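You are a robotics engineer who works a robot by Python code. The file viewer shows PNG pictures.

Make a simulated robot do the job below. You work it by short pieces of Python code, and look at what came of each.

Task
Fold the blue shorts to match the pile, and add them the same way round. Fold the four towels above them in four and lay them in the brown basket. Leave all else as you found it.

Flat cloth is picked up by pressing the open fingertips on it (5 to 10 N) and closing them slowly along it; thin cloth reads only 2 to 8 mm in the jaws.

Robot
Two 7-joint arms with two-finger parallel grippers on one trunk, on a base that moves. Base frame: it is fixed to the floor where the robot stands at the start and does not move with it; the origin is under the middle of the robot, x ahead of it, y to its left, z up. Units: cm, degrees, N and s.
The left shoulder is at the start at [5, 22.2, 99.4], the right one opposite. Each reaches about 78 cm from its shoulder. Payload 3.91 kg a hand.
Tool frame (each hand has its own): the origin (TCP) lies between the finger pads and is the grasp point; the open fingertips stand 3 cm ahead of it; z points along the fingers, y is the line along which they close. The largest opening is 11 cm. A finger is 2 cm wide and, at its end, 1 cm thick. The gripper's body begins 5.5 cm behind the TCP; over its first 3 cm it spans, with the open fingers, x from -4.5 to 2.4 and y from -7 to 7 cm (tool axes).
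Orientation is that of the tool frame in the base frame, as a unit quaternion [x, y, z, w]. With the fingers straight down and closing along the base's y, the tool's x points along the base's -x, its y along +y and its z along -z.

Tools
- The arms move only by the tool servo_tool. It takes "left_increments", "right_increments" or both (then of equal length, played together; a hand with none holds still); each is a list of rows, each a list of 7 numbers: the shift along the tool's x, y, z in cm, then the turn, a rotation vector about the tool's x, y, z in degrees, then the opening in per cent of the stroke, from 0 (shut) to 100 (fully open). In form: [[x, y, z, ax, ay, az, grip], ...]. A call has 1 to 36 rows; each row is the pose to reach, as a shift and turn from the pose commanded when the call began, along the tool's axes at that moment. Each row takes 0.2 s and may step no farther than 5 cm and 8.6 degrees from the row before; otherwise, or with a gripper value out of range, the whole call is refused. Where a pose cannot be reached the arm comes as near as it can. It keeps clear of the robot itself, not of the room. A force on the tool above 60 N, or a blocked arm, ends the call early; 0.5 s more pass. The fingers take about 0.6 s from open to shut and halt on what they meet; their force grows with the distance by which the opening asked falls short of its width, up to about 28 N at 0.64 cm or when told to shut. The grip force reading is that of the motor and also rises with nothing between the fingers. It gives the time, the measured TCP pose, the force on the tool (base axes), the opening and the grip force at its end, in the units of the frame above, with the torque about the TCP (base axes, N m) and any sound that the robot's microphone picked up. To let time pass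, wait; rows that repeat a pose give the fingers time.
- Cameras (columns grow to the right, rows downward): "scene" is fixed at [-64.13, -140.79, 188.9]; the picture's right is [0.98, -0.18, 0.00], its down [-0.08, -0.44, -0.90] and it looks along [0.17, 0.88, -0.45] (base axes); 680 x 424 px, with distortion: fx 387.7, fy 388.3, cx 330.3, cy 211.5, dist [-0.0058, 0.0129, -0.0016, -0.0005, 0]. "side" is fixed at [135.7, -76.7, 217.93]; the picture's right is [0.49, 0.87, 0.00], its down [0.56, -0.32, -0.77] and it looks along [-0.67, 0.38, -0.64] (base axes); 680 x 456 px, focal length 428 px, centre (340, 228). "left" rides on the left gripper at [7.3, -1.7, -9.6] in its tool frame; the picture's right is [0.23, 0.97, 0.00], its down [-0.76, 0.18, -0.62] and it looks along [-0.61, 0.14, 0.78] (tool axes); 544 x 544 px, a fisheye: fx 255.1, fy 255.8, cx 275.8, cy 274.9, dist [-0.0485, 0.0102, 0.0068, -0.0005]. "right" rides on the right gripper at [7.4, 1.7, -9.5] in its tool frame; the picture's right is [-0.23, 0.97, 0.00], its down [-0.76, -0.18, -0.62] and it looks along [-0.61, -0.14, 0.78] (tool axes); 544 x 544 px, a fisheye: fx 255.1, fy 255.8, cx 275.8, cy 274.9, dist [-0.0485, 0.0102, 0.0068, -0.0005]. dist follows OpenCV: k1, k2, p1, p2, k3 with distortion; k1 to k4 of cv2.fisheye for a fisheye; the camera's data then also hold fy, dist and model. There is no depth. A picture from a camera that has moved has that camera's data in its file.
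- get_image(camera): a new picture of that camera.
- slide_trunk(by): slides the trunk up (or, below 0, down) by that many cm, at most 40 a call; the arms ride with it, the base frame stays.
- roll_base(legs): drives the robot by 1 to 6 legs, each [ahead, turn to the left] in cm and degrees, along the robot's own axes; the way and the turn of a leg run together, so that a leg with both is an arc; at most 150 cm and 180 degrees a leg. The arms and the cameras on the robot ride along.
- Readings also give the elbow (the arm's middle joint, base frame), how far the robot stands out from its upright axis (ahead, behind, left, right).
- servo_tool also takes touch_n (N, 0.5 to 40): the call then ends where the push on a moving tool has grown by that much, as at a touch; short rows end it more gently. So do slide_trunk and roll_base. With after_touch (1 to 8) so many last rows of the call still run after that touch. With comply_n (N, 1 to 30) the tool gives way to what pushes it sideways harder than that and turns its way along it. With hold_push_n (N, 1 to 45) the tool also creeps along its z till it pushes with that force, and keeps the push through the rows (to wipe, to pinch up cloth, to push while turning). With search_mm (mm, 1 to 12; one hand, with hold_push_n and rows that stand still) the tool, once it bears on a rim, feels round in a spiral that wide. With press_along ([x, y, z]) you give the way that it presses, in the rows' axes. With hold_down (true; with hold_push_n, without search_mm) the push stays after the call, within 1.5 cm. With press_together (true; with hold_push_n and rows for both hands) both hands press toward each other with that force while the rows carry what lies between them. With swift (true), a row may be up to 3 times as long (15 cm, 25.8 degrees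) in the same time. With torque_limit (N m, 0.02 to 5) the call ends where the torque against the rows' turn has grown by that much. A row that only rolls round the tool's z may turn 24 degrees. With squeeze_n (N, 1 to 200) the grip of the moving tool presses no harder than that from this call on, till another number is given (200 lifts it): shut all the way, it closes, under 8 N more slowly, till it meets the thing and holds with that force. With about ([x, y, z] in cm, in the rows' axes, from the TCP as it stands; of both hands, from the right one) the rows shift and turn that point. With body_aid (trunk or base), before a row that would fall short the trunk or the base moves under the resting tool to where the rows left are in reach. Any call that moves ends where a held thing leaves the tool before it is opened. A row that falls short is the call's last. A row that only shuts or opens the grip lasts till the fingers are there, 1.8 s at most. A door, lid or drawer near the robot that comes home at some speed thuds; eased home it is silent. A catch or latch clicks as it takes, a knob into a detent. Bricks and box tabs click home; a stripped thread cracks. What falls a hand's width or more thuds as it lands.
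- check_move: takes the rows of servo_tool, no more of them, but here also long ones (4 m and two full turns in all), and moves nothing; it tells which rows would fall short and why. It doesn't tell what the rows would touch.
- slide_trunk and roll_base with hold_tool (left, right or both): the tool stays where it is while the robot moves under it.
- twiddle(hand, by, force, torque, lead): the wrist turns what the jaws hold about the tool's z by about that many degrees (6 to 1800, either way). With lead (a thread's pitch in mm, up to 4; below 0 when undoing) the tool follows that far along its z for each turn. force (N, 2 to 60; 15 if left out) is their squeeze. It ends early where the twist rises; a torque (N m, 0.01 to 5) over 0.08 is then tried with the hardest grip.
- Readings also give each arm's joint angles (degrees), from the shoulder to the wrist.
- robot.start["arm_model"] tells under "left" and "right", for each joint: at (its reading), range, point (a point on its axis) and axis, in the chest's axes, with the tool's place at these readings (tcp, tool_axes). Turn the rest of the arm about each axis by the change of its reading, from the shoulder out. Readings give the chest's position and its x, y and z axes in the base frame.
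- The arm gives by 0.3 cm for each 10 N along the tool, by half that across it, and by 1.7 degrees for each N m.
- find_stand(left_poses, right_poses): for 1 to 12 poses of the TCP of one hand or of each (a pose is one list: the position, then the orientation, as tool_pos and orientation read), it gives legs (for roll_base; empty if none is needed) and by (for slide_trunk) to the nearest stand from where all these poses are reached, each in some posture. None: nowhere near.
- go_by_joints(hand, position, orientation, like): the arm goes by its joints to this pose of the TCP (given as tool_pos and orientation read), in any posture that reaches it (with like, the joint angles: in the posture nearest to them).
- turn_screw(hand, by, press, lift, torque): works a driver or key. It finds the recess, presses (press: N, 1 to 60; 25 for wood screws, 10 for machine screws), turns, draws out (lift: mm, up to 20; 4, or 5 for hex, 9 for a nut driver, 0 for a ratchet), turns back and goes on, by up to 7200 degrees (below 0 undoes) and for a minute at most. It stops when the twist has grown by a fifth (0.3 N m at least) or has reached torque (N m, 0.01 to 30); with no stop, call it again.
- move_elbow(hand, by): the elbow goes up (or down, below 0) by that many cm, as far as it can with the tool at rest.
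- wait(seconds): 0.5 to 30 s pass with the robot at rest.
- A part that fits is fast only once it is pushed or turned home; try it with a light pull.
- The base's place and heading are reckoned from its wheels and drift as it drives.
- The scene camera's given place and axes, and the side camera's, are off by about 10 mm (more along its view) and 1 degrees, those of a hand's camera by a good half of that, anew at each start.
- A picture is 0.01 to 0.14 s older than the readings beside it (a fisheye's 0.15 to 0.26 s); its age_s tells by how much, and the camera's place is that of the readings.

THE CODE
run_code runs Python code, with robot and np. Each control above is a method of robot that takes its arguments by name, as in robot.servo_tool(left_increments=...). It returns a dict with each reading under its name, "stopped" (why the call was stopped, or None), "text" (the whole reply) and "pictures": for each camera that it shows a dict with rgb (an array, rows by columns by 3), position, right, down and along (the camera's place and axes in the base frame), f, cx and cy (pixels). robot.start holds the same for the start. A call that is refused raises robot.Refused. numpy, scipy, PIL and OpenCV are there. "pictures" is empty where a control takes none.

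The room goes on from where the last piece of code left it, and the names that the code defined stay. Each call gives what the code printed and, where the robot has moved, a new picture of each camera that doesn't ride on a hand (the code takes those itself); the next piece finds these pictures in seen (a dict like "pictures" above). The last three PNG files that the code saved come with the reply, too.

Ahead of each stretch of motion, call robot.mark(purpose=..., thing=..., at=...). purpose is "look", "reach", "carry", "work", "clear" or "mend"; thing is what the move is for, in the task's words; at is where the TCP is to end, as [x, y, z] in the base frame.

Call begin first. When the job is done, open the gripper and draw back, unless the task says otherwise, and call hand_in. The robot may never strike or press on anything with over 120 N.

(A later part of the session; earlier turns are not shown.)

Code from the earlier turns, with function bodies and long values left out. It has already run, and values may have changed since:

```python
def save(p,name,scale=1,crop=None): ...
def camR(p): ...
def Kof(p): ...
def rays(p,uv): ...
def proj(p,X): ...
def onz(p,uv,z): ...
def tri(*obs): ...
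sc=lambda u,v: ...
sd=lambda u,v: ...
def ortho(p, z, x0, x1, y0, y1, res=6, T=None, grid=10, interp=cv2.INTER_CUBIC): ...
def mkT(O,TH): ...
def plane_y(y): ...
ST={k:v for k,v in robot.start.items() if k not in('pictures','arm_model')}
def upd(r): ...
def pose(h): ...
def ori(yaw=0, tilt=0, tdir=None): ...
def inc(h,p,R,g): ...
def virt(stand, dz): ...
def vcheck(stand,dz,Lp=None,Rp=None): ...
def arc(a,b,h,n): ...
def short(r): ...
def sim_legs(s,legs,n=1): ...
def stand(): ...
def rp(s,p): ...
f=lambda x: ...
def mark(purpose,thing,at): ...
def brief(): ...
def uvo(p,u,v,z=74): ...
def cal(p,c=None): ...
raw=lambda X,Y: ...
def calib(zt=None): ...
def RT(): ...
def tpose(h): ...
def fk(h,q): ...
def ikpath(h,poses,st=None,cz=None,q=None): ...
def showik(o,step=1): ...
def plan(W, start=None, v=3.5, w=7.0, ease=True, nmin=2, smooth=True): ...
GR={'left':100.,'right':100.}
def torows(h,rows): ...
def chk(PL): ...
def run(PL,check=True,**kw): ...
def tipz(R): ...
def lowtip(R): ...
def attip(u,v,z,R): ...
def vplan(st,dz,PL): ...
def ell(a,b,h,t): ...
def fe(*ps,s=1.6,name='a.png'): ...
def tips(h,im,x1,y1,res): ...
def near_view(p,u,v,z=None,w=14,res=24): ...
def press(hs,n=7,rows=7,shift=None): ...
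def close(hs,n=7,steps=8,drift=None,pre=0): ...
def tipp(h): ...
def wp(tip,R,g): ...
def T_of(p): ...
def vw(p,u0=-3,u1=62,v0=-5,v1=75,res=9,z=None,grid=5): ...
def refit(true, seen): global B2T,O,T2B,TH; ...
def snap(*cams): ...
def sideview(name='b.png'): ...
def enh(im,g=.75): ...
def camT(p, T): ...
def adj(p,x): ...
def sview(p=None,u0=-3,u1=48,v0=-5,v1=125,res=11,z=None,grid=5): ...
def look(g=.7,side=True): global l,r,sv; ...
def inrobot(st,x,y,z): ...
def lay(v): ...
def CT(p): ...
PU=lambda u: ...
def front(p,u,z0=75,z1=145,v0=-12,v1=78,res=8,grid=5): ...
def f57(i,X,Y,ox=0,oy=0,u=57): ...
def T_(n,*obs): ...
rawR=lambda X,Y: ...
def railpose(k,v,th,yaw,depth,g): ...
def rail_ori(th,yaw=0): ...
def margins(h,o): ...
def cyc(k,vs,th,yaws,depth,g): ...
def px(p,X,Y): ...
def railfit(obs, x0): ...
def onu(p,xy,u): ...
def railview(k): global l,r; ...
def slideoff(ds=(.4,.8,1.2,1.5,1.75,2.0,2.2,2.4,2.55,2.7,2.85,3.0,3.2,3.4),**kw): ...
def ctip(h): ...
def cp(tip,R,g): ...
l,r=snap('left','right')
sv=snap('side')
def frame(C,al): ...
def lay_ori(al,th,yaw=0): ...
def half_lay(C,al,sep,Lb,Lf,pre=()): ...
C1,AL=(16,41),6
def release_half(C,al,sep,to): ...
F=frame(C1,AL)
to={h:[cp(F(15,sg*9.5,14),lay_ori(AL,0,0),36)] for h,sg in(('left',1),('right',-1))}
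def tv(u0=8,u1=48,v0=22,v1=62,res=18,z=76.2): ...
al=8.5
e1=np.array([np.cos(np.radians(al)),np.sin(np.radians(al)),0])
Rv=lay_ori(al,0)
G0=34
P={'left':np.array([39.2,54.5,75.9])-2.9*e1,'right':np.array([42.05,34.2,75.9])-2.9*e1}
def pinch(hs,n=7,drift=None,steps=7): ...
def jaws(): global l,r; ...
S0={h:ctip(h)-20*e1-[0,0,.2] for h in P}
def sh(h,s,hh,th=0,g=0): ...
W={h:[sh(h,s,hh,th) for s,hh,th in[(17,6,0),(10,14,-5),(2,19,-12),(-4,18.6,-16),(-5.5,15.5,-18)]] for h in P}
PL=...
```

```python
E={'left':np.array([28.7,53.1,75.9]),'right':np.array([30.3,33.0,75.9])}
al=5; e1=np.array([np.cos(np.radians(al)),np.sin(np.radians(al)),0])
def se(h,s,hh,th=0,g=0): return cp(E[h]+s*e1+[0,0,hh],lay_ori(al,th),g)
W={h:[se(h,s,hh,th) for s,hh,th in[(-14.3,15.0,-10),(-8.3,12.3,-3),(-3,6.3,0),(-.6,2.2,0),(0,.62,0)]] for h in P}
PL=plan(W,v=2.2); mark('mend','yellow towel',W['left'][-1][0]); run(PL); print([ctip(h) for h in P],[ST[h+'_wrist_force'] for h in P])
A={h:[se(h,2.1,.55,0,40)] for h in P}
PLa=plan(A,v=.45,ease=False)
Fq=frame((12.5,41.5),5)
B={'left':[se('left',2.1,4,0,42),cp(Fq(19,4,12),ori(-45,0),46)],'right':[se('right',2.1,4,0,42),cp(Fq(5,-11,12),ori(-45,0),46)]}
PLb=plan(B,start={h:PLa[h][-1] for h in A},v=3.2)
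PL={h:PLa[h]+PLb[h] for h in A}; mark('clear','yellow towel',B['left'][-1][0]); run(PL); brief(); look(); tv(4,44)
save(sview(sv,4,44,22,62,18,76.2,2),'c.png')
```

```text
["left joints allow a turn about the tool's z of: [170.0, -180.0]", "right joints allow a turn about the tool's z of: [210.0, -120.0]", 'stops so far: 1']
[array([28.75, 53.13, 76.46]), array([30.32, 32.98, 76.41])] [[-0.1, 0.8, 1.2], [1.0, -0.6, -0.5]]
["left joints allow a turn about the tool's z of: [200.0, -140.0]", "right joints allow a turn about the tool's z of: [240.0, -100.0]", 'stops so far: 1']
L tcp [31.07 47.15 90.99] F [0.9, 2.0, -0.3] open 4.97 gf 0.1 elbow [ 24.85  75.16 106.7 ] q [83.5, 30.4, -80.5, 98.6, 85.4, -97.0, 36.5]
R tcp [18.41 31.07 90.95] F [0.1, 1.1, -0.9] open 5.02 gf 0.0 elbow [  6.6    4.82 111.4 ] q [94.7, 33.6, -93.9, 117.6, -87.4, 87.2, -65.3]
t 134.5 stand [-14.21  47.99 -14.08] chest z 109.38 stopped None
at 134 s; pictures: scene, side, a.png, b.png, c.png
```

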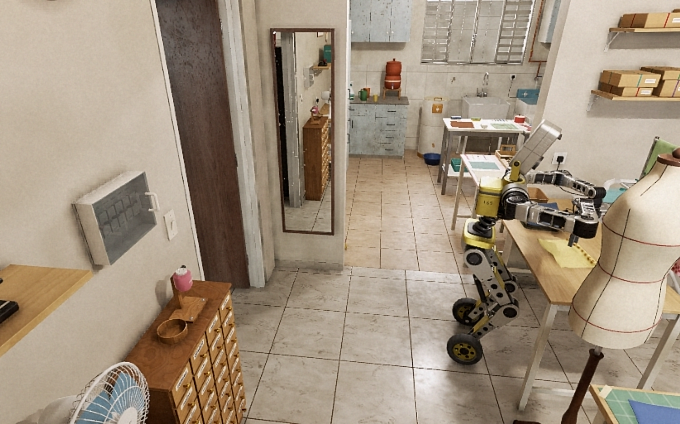

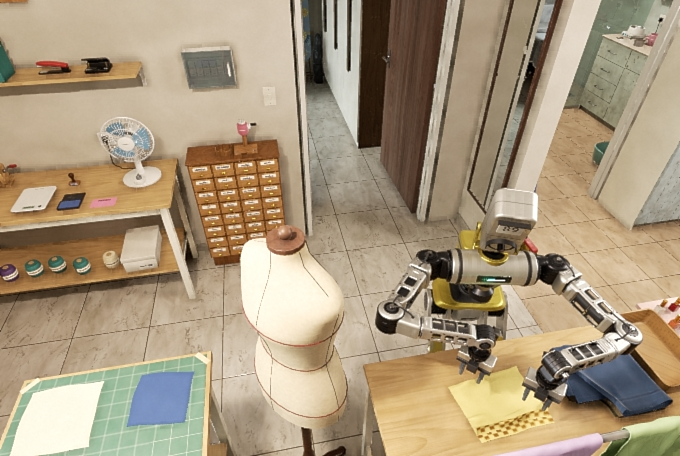

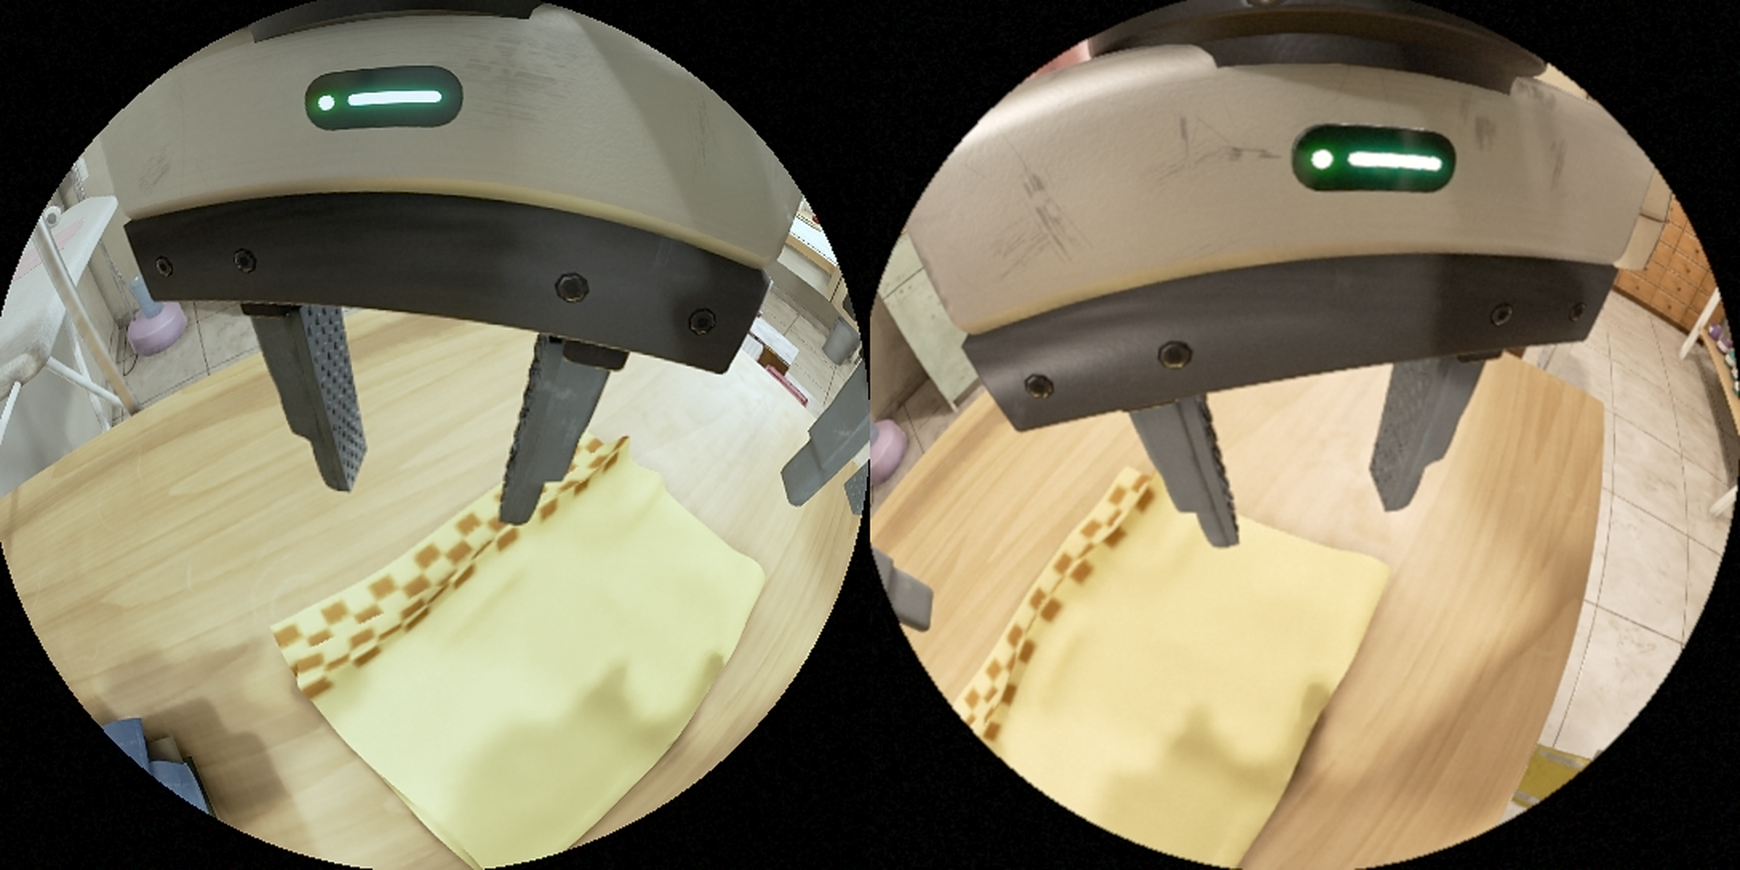

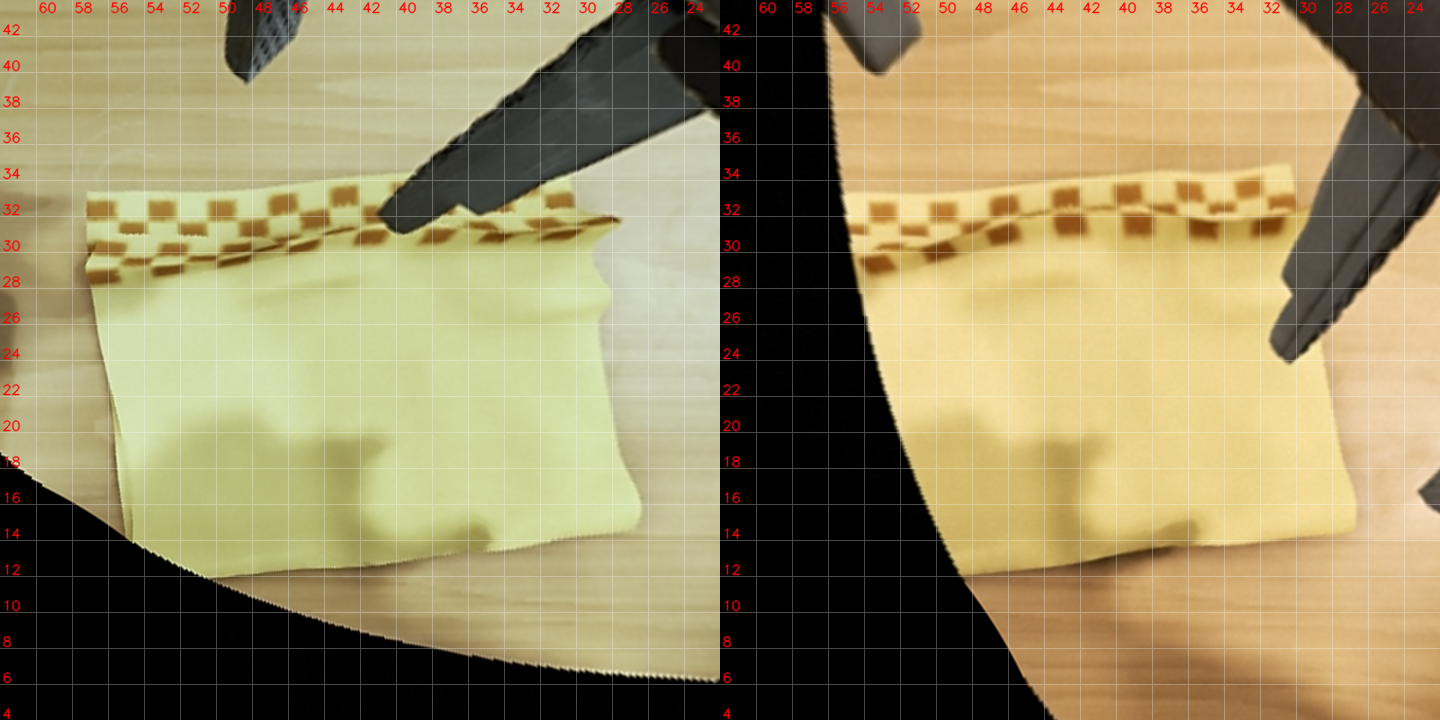

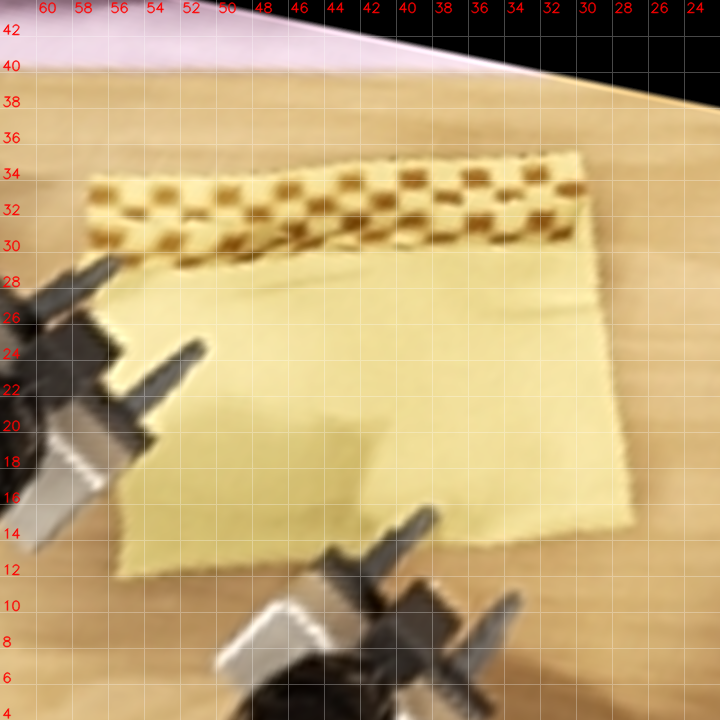

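```python
Rv=lay_ori(5,0); G0=17
P={'left':np.array([29.0,53.0,75.9]),'right':np.array([30.6,33.8,75.9])}
W={h:[cp(P[h]+[0,0,5],Rv,G0),cp(P[h]+[0,0,1.1],Rv,G0)] for h in P}
mark('mend','yellow towel',W['left'][-1][0]); run(plan(W)); jaws(); brief()
```

```text
["left joints allow a turn about the tool's z of: [170.0, -180.0]", "right joints allow a turn about the tool's z of: [210.0, -130.0]", 'stops so far: 1']
L tcp [28.98 53.02 79.9 ] F [-0.9, 0.0, -0.2] open 1.87 gf 0.2 elbow [ 22.05  80.96 102.1 ] q [72.1, 41.9, -87.9, 107.3, 74.2, -84.3, -5.0]
R tcp [30.65 33.8  79.98] F [0.5, 1.2, -1.2] open 2.03 gf 0.1 elbow [ 11.98  12.99 105.6 ] q [83.6, 14.5, -100.6, 79.6, -93.9, 77.2, -42.9]
t 137.1 stand [-14.21  47.99 -14.08] chest z 109.28 stopped None
at 137 s; pictures: scene, side, a.png
```

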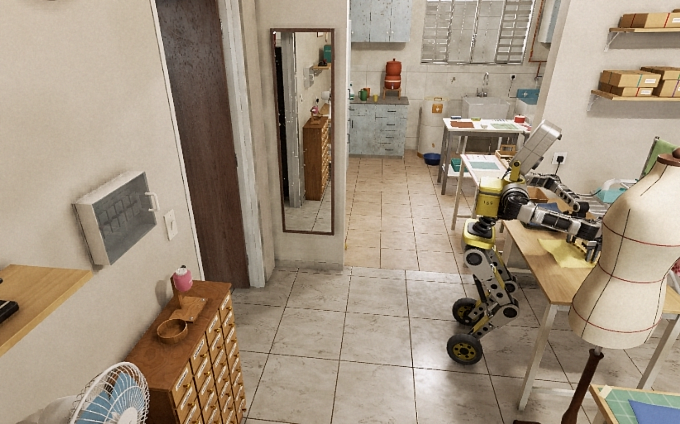

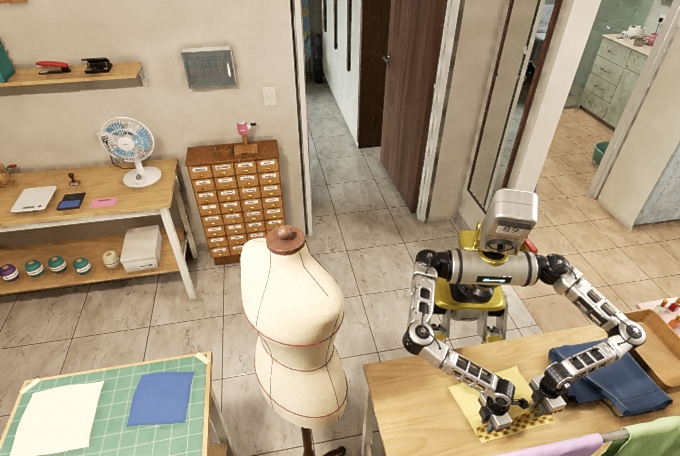

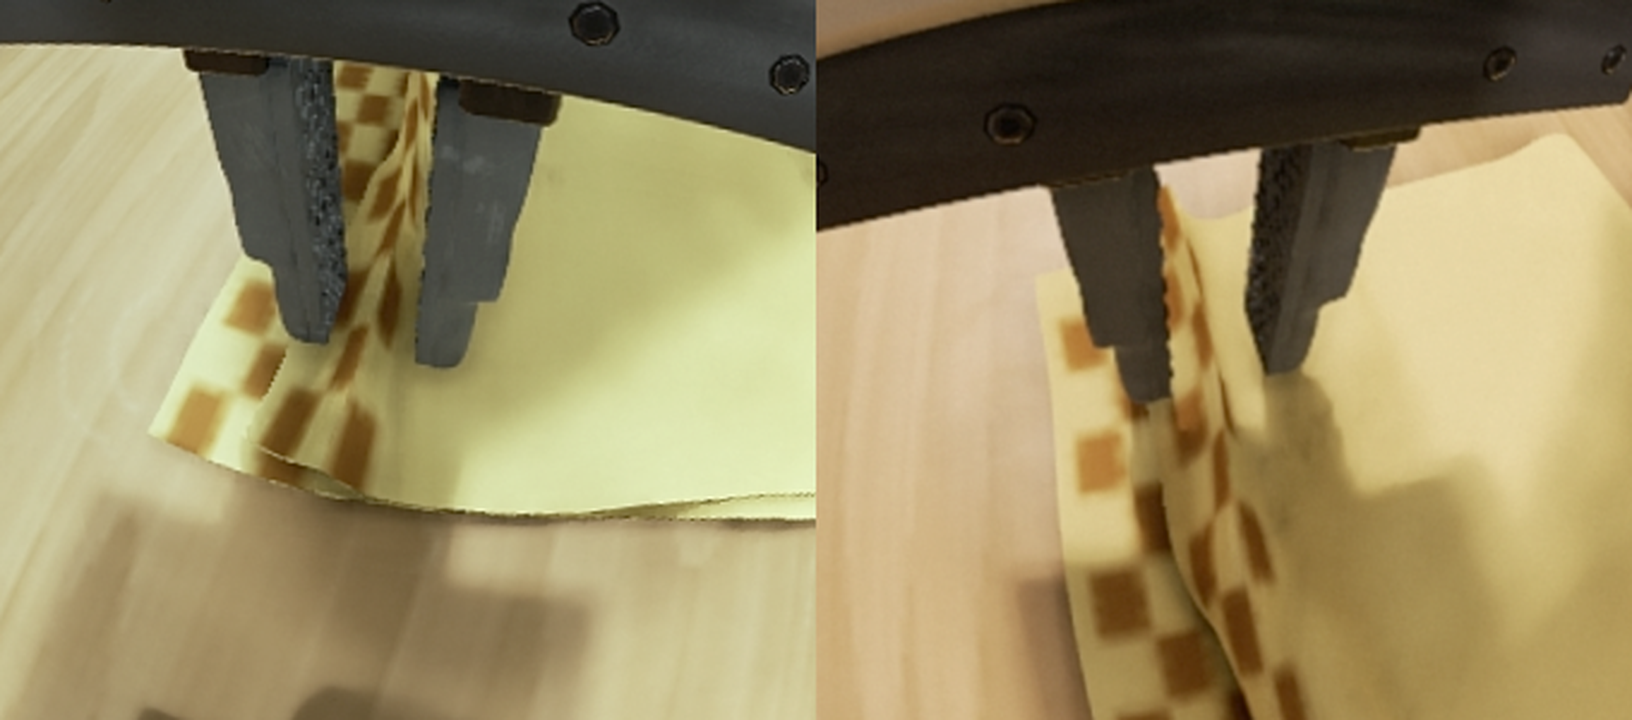

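```python
p,R=tpose('right'); run({'right':[(p-.5*e1+[0,0,.15],R,GR['right']),(p-1.0*e1+[0,0,.15],R,GR['right'])]},check=False)
press(['left','right'],n=5,rows=5); print([ST[h+'_wrist_force'][2] for h in P],[ctip(h) for h in P]); jaws()
def spread(hs,n,to,drift,steps=6,pre=0):
    PL={}
    for h in hs:
        p,R=tpose(h); g=ST[h+'_opening']/11*100; d=np.array([*drift[h],0])
        PL[h]=[(p,R,GR[h])]*pre+[(p+d*(i+1)/steps,R,g+(to[h]-g)*(i+1)/steps) for i in range(steps)]
    pa=tpose(hs[0])[1].inv().apply([0,0,-1])
    return run(PL,check=False,hold_push_n=n,press_along=[float(a) for a in pa])
```

```text
["right joints allow a turn about the tool's z of: [210.0, -130.0]", 'stops so far: 1']
["left joints allow a turn about the tool's z of: [170.0, -180.0]", "right joints allow a turn about the tool's z of: [210.0, -130.0]", 'stops so far: 1']
[6.0, 5.9] [array([29.  , 52.99, 76.21]), array([29.6 , 33.71, 76.21])]
at 139 s; pictures: scene, side, a.png
```

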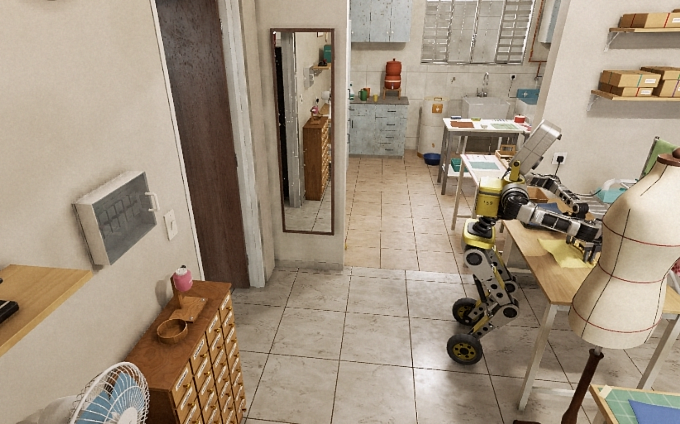

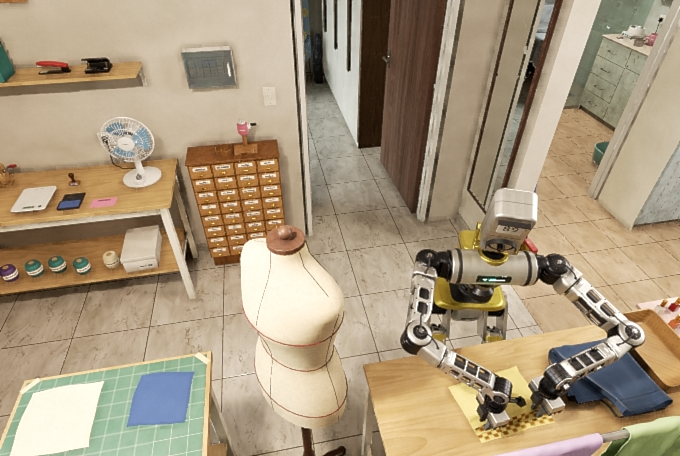

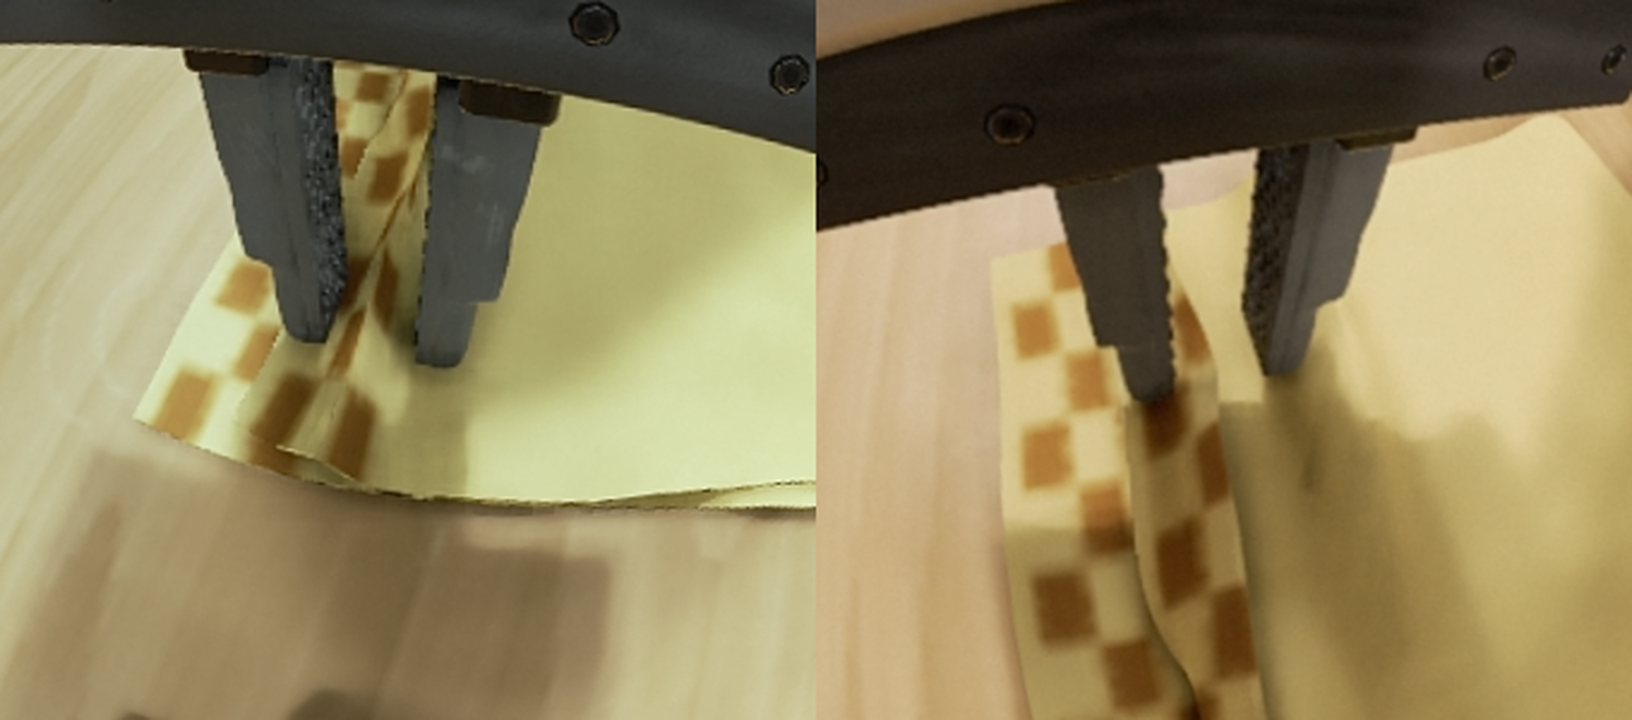

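```python
spread(['left','right'],4,{'left':39,'right':47},{'left':1.2*e1[:2],'right':1.6*e1[:2]}); brief(); jaws()
```

```text
["left joints allow a turn about the tool's z of: [160.0, -200.0]", "right joints allow a turn about the tool's z of: [220.0, -120.0]", 'stops so far: 1']
L tcp [30.09 53.06 79.21] F [-2.5, 2.0, 3.5] open 4.26 gf 0.0 elbow [ 22.02  80.74 101.8 ] q [71.5, 41.3, -87.8, 104.3, 73.8, -83.2, -7.5]
R tcp [31.18 33.89 79.21] F [-2.9, 0.0, 5.9] open 5.12 gf 0.1 elbow [ 12.04  13.43 105.1 ] q [82.6, 13.6, -100.7, 77.5, -94.5, 76.2, -43.8]
t 140.9 stand [-14.21  47.99 -14.18] chest z 109.29 stopped None
at 141 s; pictures: scene, side, a.png
```

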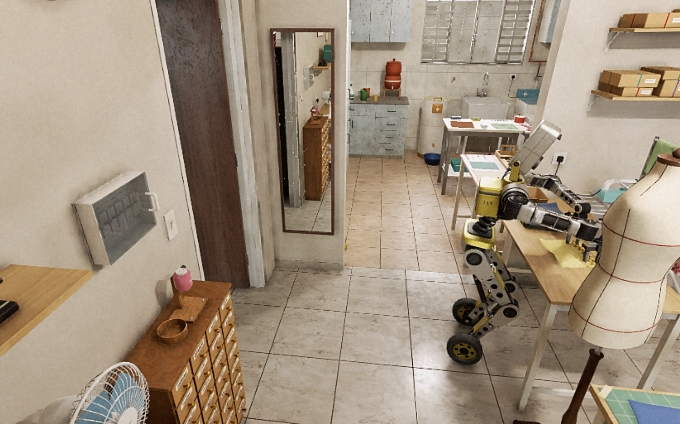

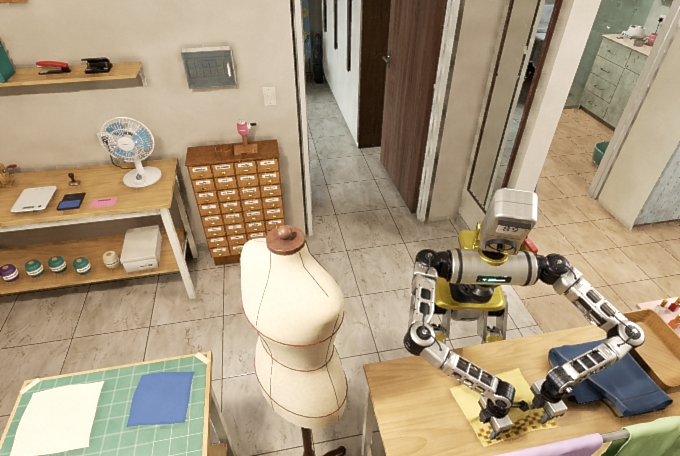

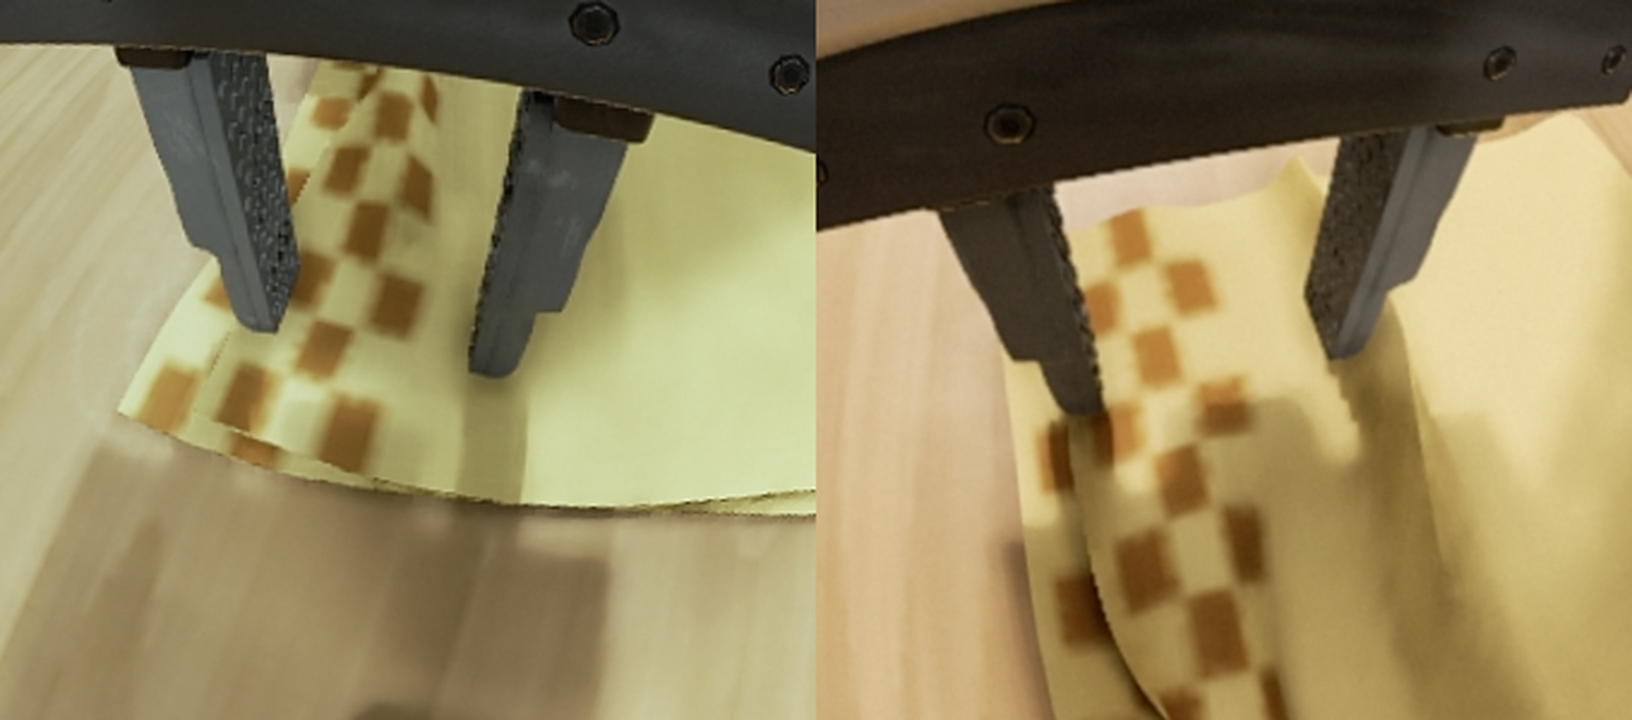

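```python
Fq=frame((12.8,41.3),6.5)
def qori(h,al,tilt=0,tdir=90): return ori(al-(180 if h=='left' else 0),tilt,al+tdir)
pL,pR=ctip('left'),ctip('right')
B={'left':[cp(pL+[0,0,3],tpose('left')[1],40),cp(pL+[1,0,9],ori(-115),40),cp(Fq(19,3,11),ori(-165),40)],
   'right':[cp(pR+[0,0,3],tpose('right')[1],45),cp(pR+[-7,-2,9],ori(-55),42),cp(Fq(2,-3,11),ori(-5,4),40)]}
PL=plan(B,v=3.2,w=8); print(len(PL['left']),chk(PL))
nxt={'left':[cp(Fq(18.8,0,.3),qori('left',6.5),38),cp(Fq(18.8,9.5,14.5),qori('left',6.5,10),0),cp(Fq(18.8,-4.5,1.5),qori('left',6.5,30),0),cp(Fq(18.8,-8,1.),qori('left',6.5,10),0)],
     'right':[cp(Fq(2.3,0,.3),qori('right',6.5),38),cp(Fq(2.3,9.5,14.5),qori('right',6.5,10),0),cp(Fq(2.3,-4.5,1.5),qori('right',6.5,30),0),cp(Fq(2.3,-8,1.),qori('right',6.5,10),0)]}
allp={h:B[h]+nxt[h] for h in B}; print(chk(allp))
for h in B: o=ikpath(h,allp[h]); print(margins(h,o)); showik(o[2:])
```

```text
15 ok
ok
err 0.0 minmargin 10 (j6 @5) form 79.2
[ 85  30 -84  98  86 -94 -83] err 0.0 elbow [ 25.  75. 107.] wrist [ 31.  46. 109.]
[ 75  23 -91  89  77 -83 -93] err 0.0 elbow [ 25.  71. 102.] wrist [31. 43. 98.]
[  91   35  -85  102   91 -105  -92] err 0.0 elbow [ 25.  77. 110.] wrist [ 31.  49. 112.]
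[  79  -12 -101   41   81 -105 -105] err 0.0 elbow [ 21.  53. 103.] wrist [33. 28. 96.]
[ 79  -1 -94  59  81 -91 -98] err 0.0 elbow [ 24.  59. 103.] wrist [33. 32. 99.]
err 0.0 minmargin 21 (j4 @2) form 27.9
[ 95  20 -96 123 -92  84 -86] err 0.0 elbow [ 11.  10. 112.] wrist [ 14.  39. 109.]
[  84   12 -106  113 -103   76  -98] err 0.0 elbow [ 12.  14. 105.] wrist [15. 42. 98.]
[ 93   3 -87 111 -85  82 -93] err 0.0 elbow [ 14.  18. 111.] wrist [ 14.  47. 112.]
[  71   42  -94  117  -91   57 -131] err 0.0 elbow [  2.   2. 101.] wrist [17. 26. 96.]
[  78   36  -99  119 -102   71 -117] err 0.0 elbow [  5.   4. 104.] wrist [16. 30. 99.]
at 141 s; pictures: scene, side
```

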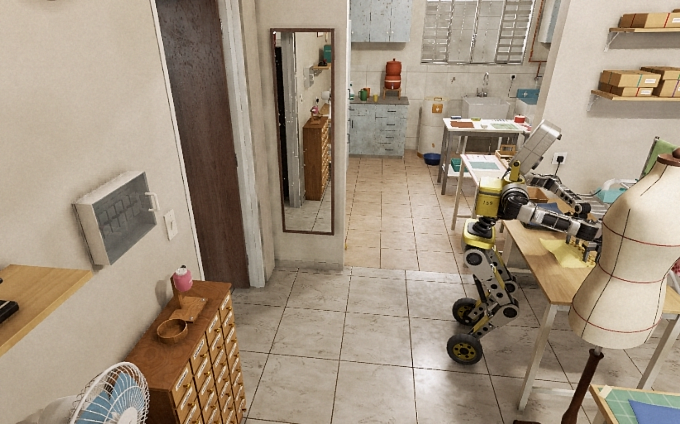

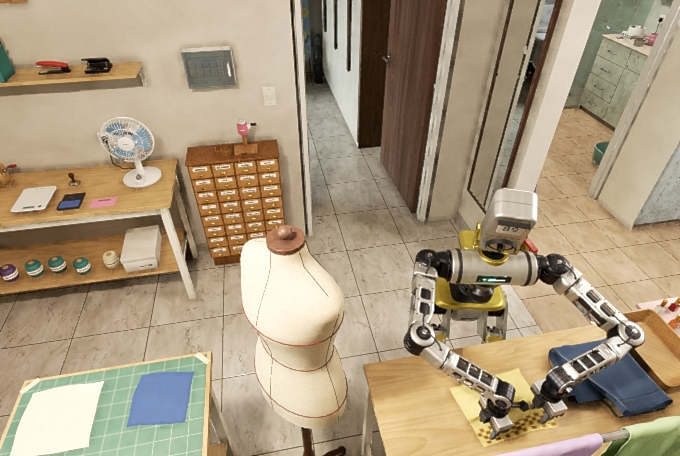

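```python
mark('reach','yellow towel',nxt['left'][0][0]); run(PL); brief(); look(side=False); tv(4,44)
```

```text
["left joints allow a turn about the tool's z of: [80.0, -260.0]", "right joints allow a turn about the tool's z of: [260.0, -80.0]", 'stops so far: 1']
L tcp [31.49 46.43 89.64] F [1.3, 1.8, -1.9] open 4.34 gf 0.0 elbow [ 25.02  74.37 106.8 ] q [84.1, 29.1, -83.6, 96.3, 85.4, -94.3, -84.1]
R tcp [14.99 38.53 89.74] F [0.6, 0.8, -1.8] open 4.52 gf 0.0 elbow [ 10.49  10.02 111.1 ] q [93.8, 21.0, -94.8, 122.8, -92.6, 85.2, -87.3]
t 144.3 stand [-14.21  47.99 -14.08] chest z 109.36 stopped None
at 144 s; pictures: scene, side, a.png, b.png
```

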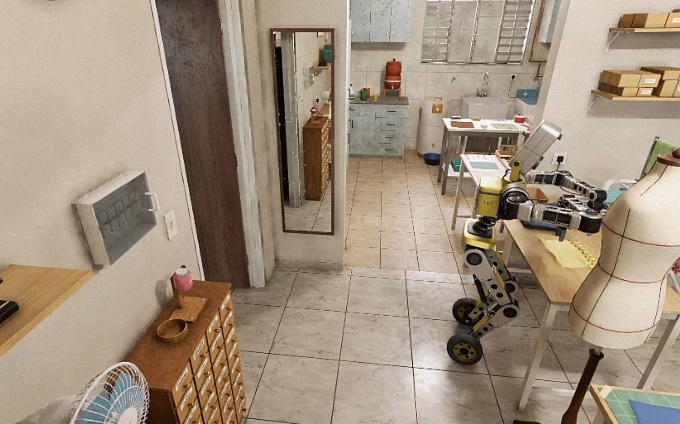

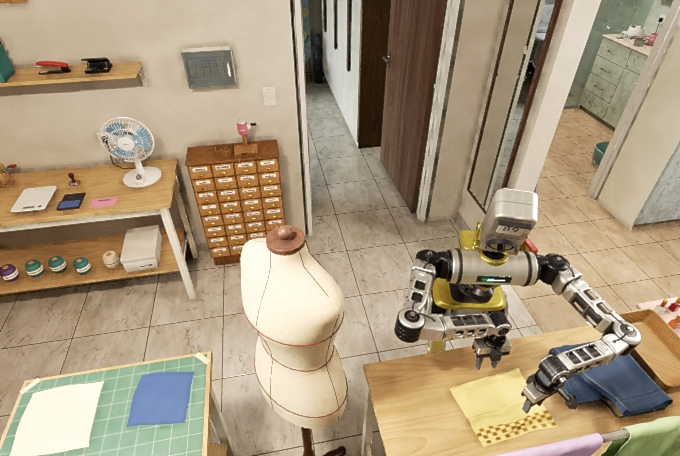

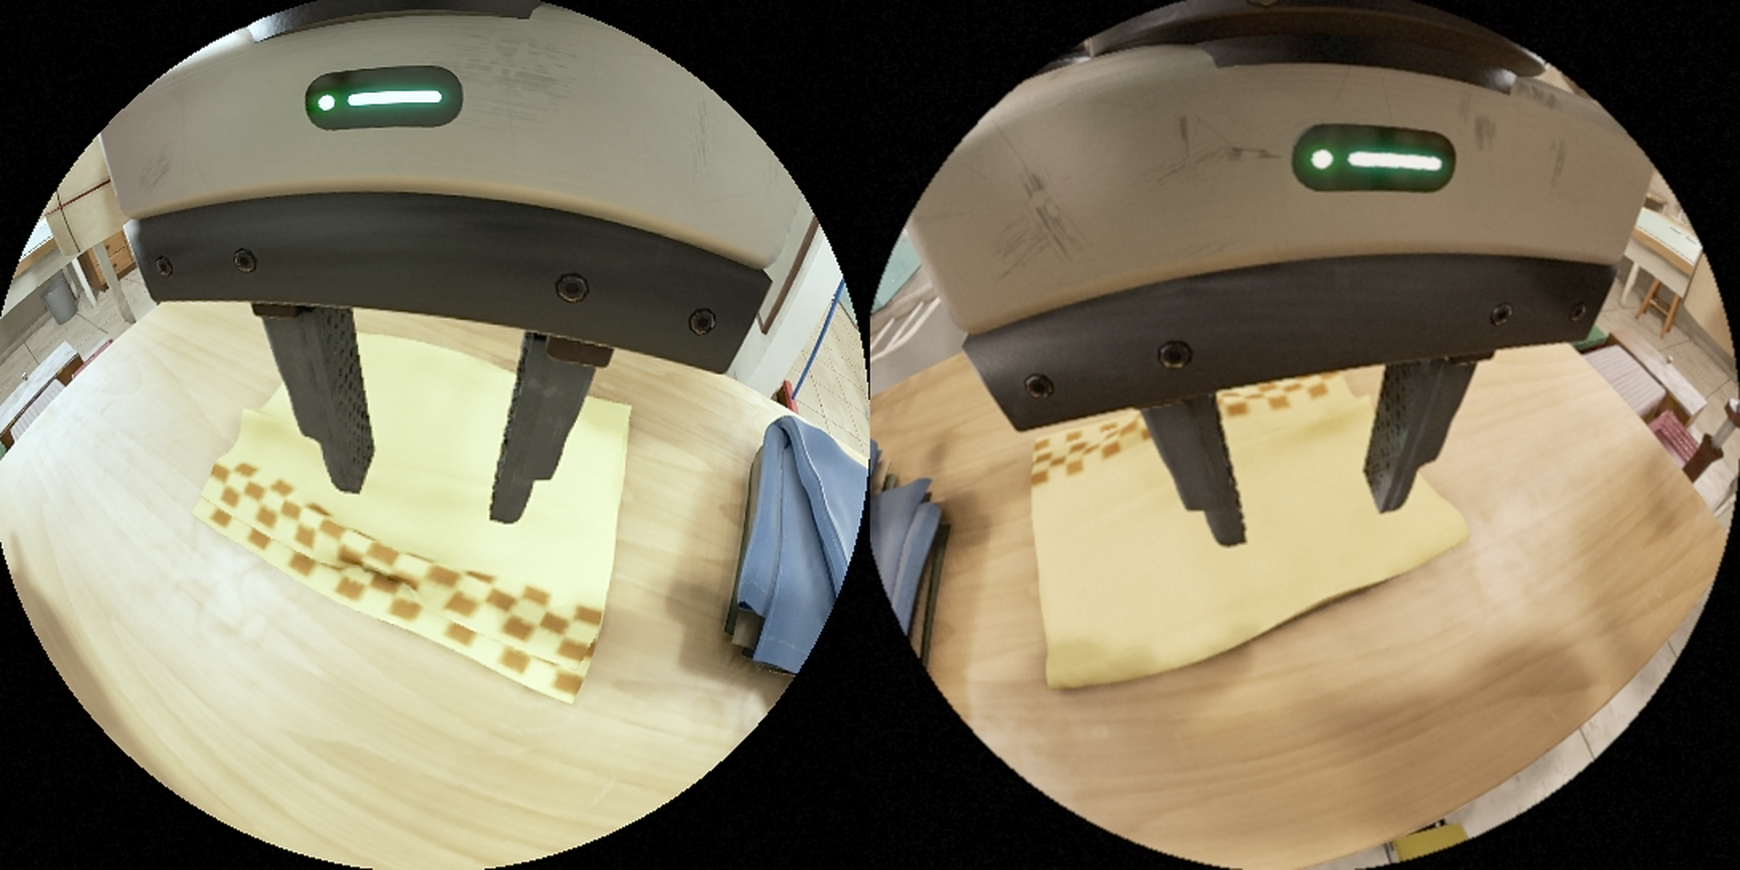

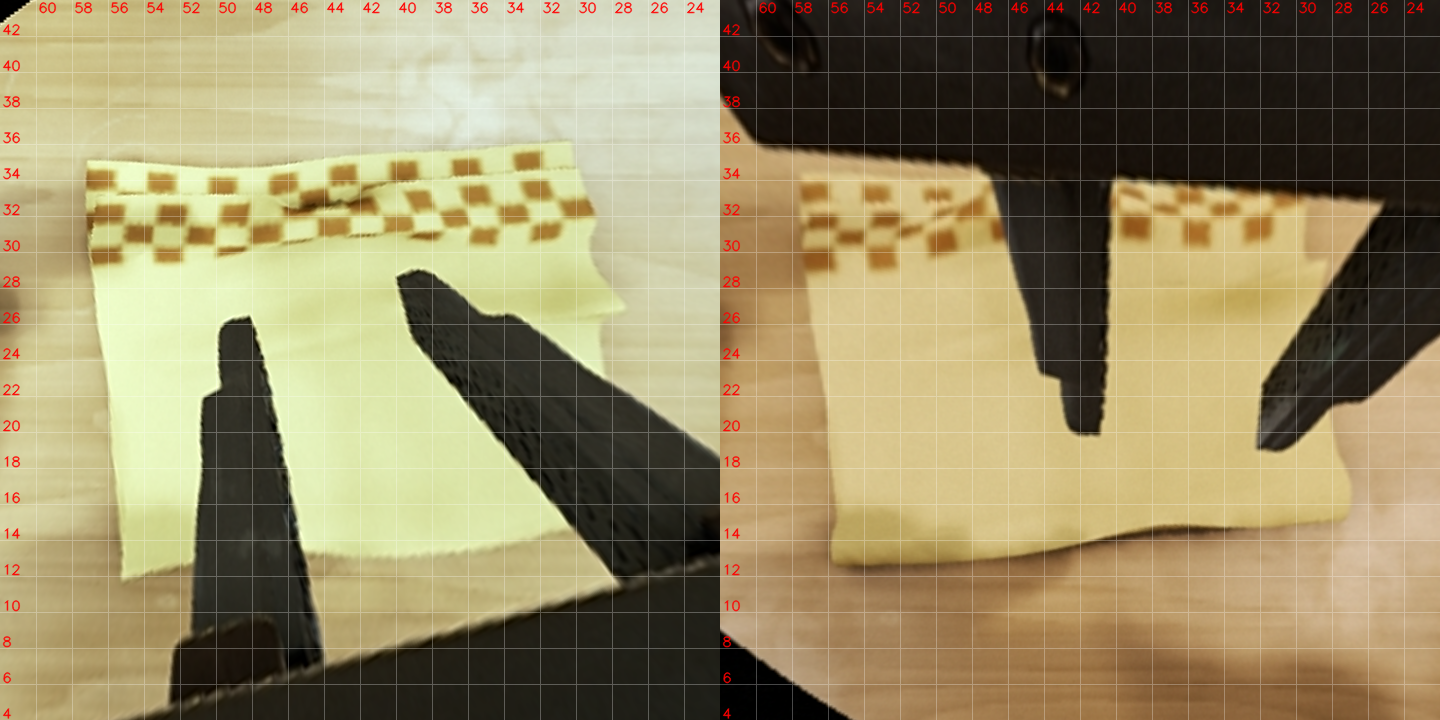

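```python
def second_pinch(name,near,far,sn,sf,G=38):
    global Fq,ALQ,SQ
    near=np.array(near,float); far=np.array(far,float); d=far-near; ALQ=np.degrees(np.arctan2(d[1],d[0])); Fq=frame(near,ALQ)
    SQ={'left':np.linalg.norm(d)-sf,'right':sn}
    W={h:[cp(Fq(SQ[h],0,4),qori(h,ALQ),G),cp(Fq(SQ[h],0,1.1),qori(h,ALQ),G)] for h in SQ}
    mark('reach',name,W['left'][-1][0]); run(plan(W,v=2.8))
    mark('work',name,W['left'][-1][0]-[0,0,.8]); pinch(['left','right'],n=8)
second_pinch('yellow towel',(13.5,41.5),(35,43.7),2.3,5.0); jaws()
```

```text
["left joints allow a turn about the tool's z of: [80.0, -280.0]", "right joints allow a turn about the tool's z of: [290.0, -70.0]", 'stops so far: 1']
["left joints allow a turn about the tool's z of: [80.0, -280.0]", "right joints allow a turn about the tool's z of: [290.0, -70.0]", 'stops so far: 1']
press [3.8, 8.8] [76.2  76.19]
["left joints allow a turn about the tool's z of: [80.0, -280.0]", "right joints allow a turn about the tool's z of: [290.0, -70.0]", 'stops so far: 1']
held [0.21, 0.83] [28.1, 16.3] [array([29.99, 43.11, 76.17]), array([15.81, 41.75, 76.39])]
at 151 s; pictures: scene, side, a.png
```

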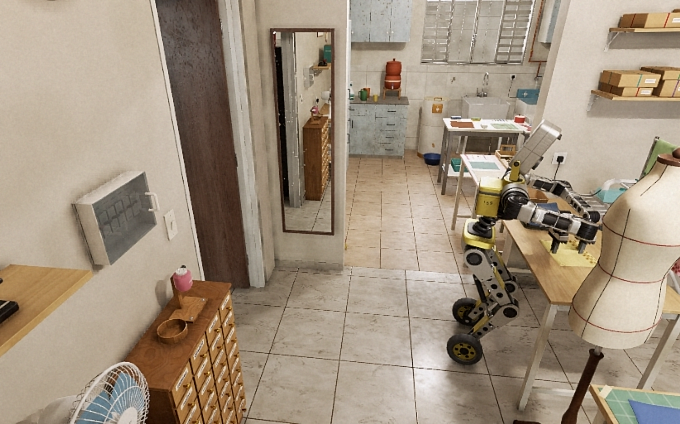

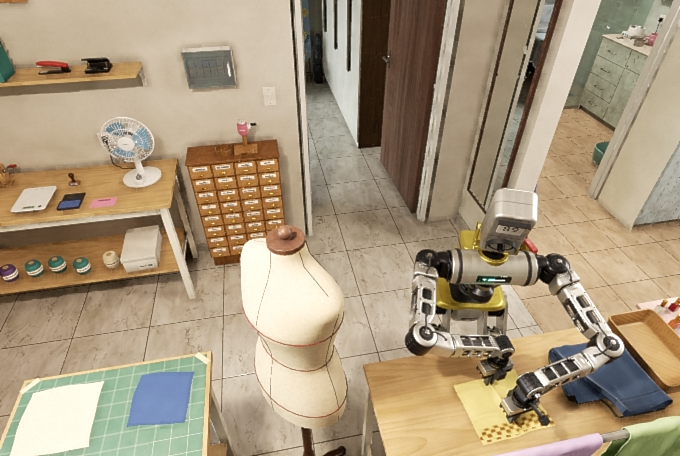

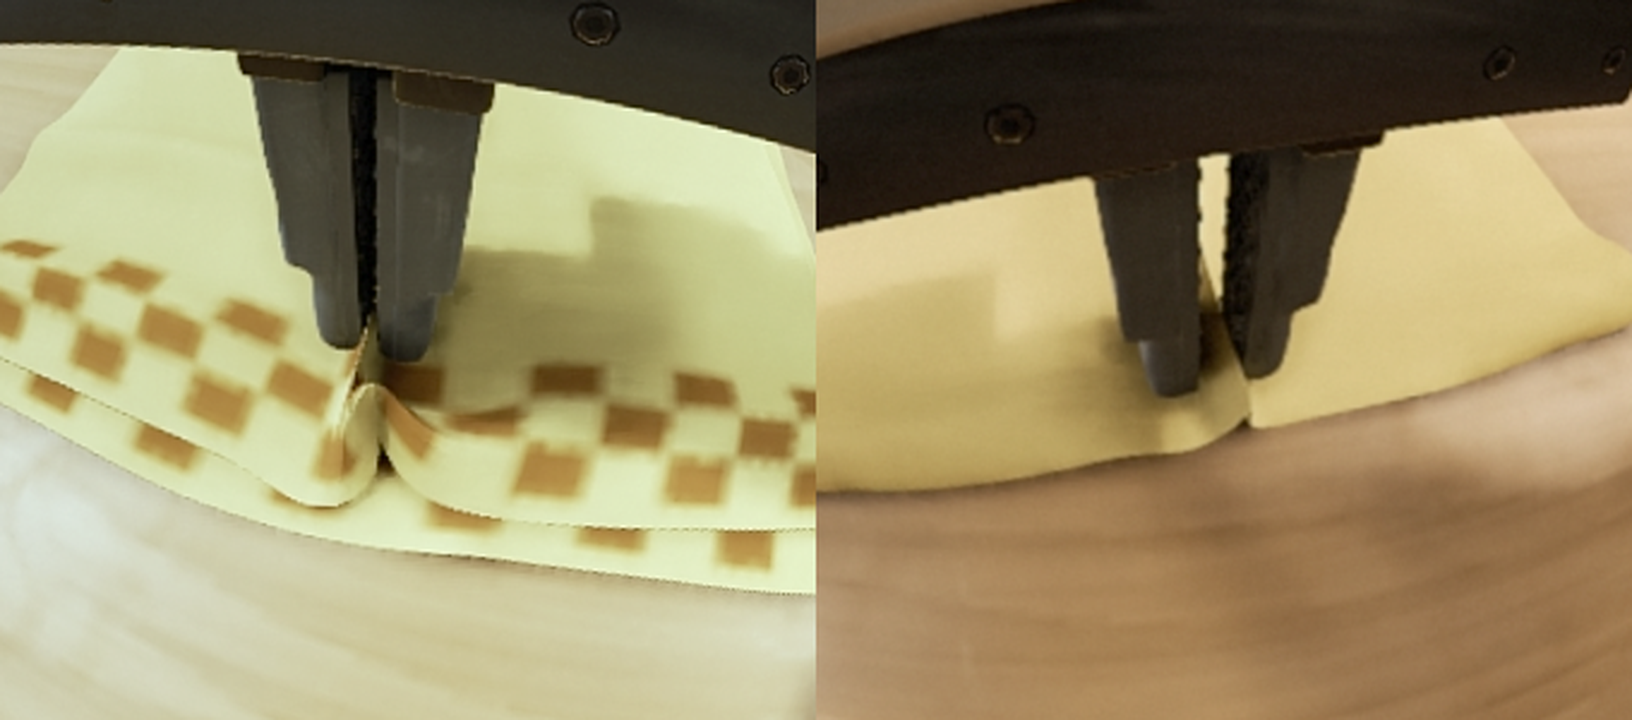

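```python
save(near_view(l,34,43,z=76.15,w=8,res=50),'b.png')
```

```text
at 151 s; pictures: b.png
```

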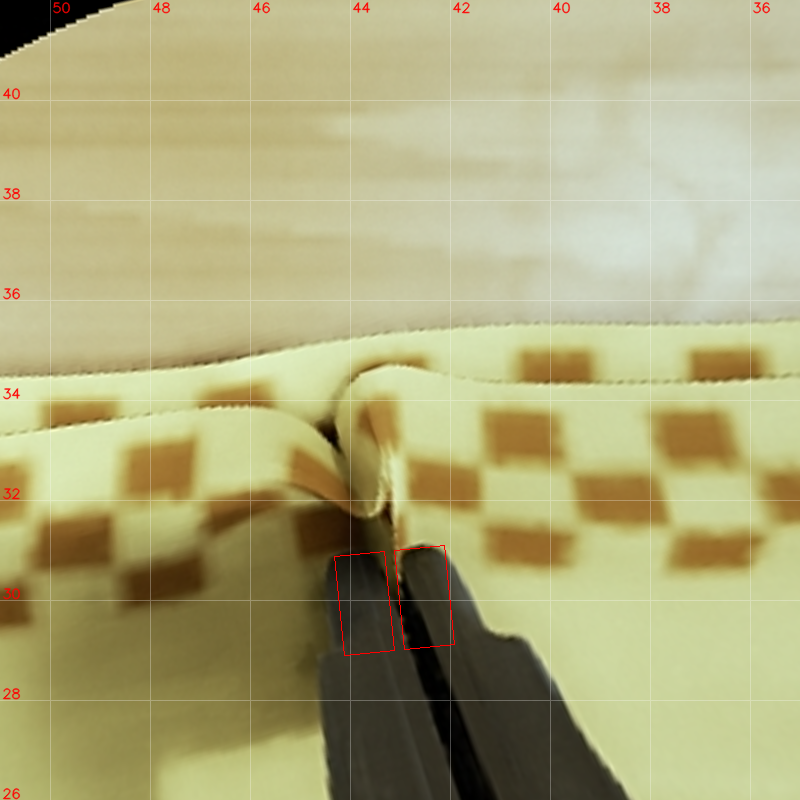

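```python
Rh=ori(ALQ-180,16,ALQ+180)
p,R=tpose('left'); tgt=np.array([34.7,43.7,75.9])
W={'left':[(p+[0,0,.5],R,20),(p+[.5,0,2.2],R,40),wp(tgt+[0,0,2.4],Rh,44),wp(tgt+[0,0,.9],Rh,44)]}
mark('mend','yellow towel',W['left'][-1][0]); run(plan(W,v=1.5)); print(tipp('left'))
pinch(['left'],n=8); print(tipp('left')); jaws()
```

```text
["left joints allow a turn about the tool's z of: [50.0, -280.0]", 'stops so far: 1']
[34.66 43.78 76.5 ]
["left joints allow a turn about the tool's z of: [50.0, -280.0]", 'stops so far: 1']
press [8.5] [76.39]
["left joints allow a turn about the tool's z of: [50.0, -280.0]", 'stops so far: 1']
held [0.34] [27.8] [array([33.87, 43.62, 76.39])]
[34.78 43.71 76.12]
at 158 s; pictures: scene, side, a.png
```

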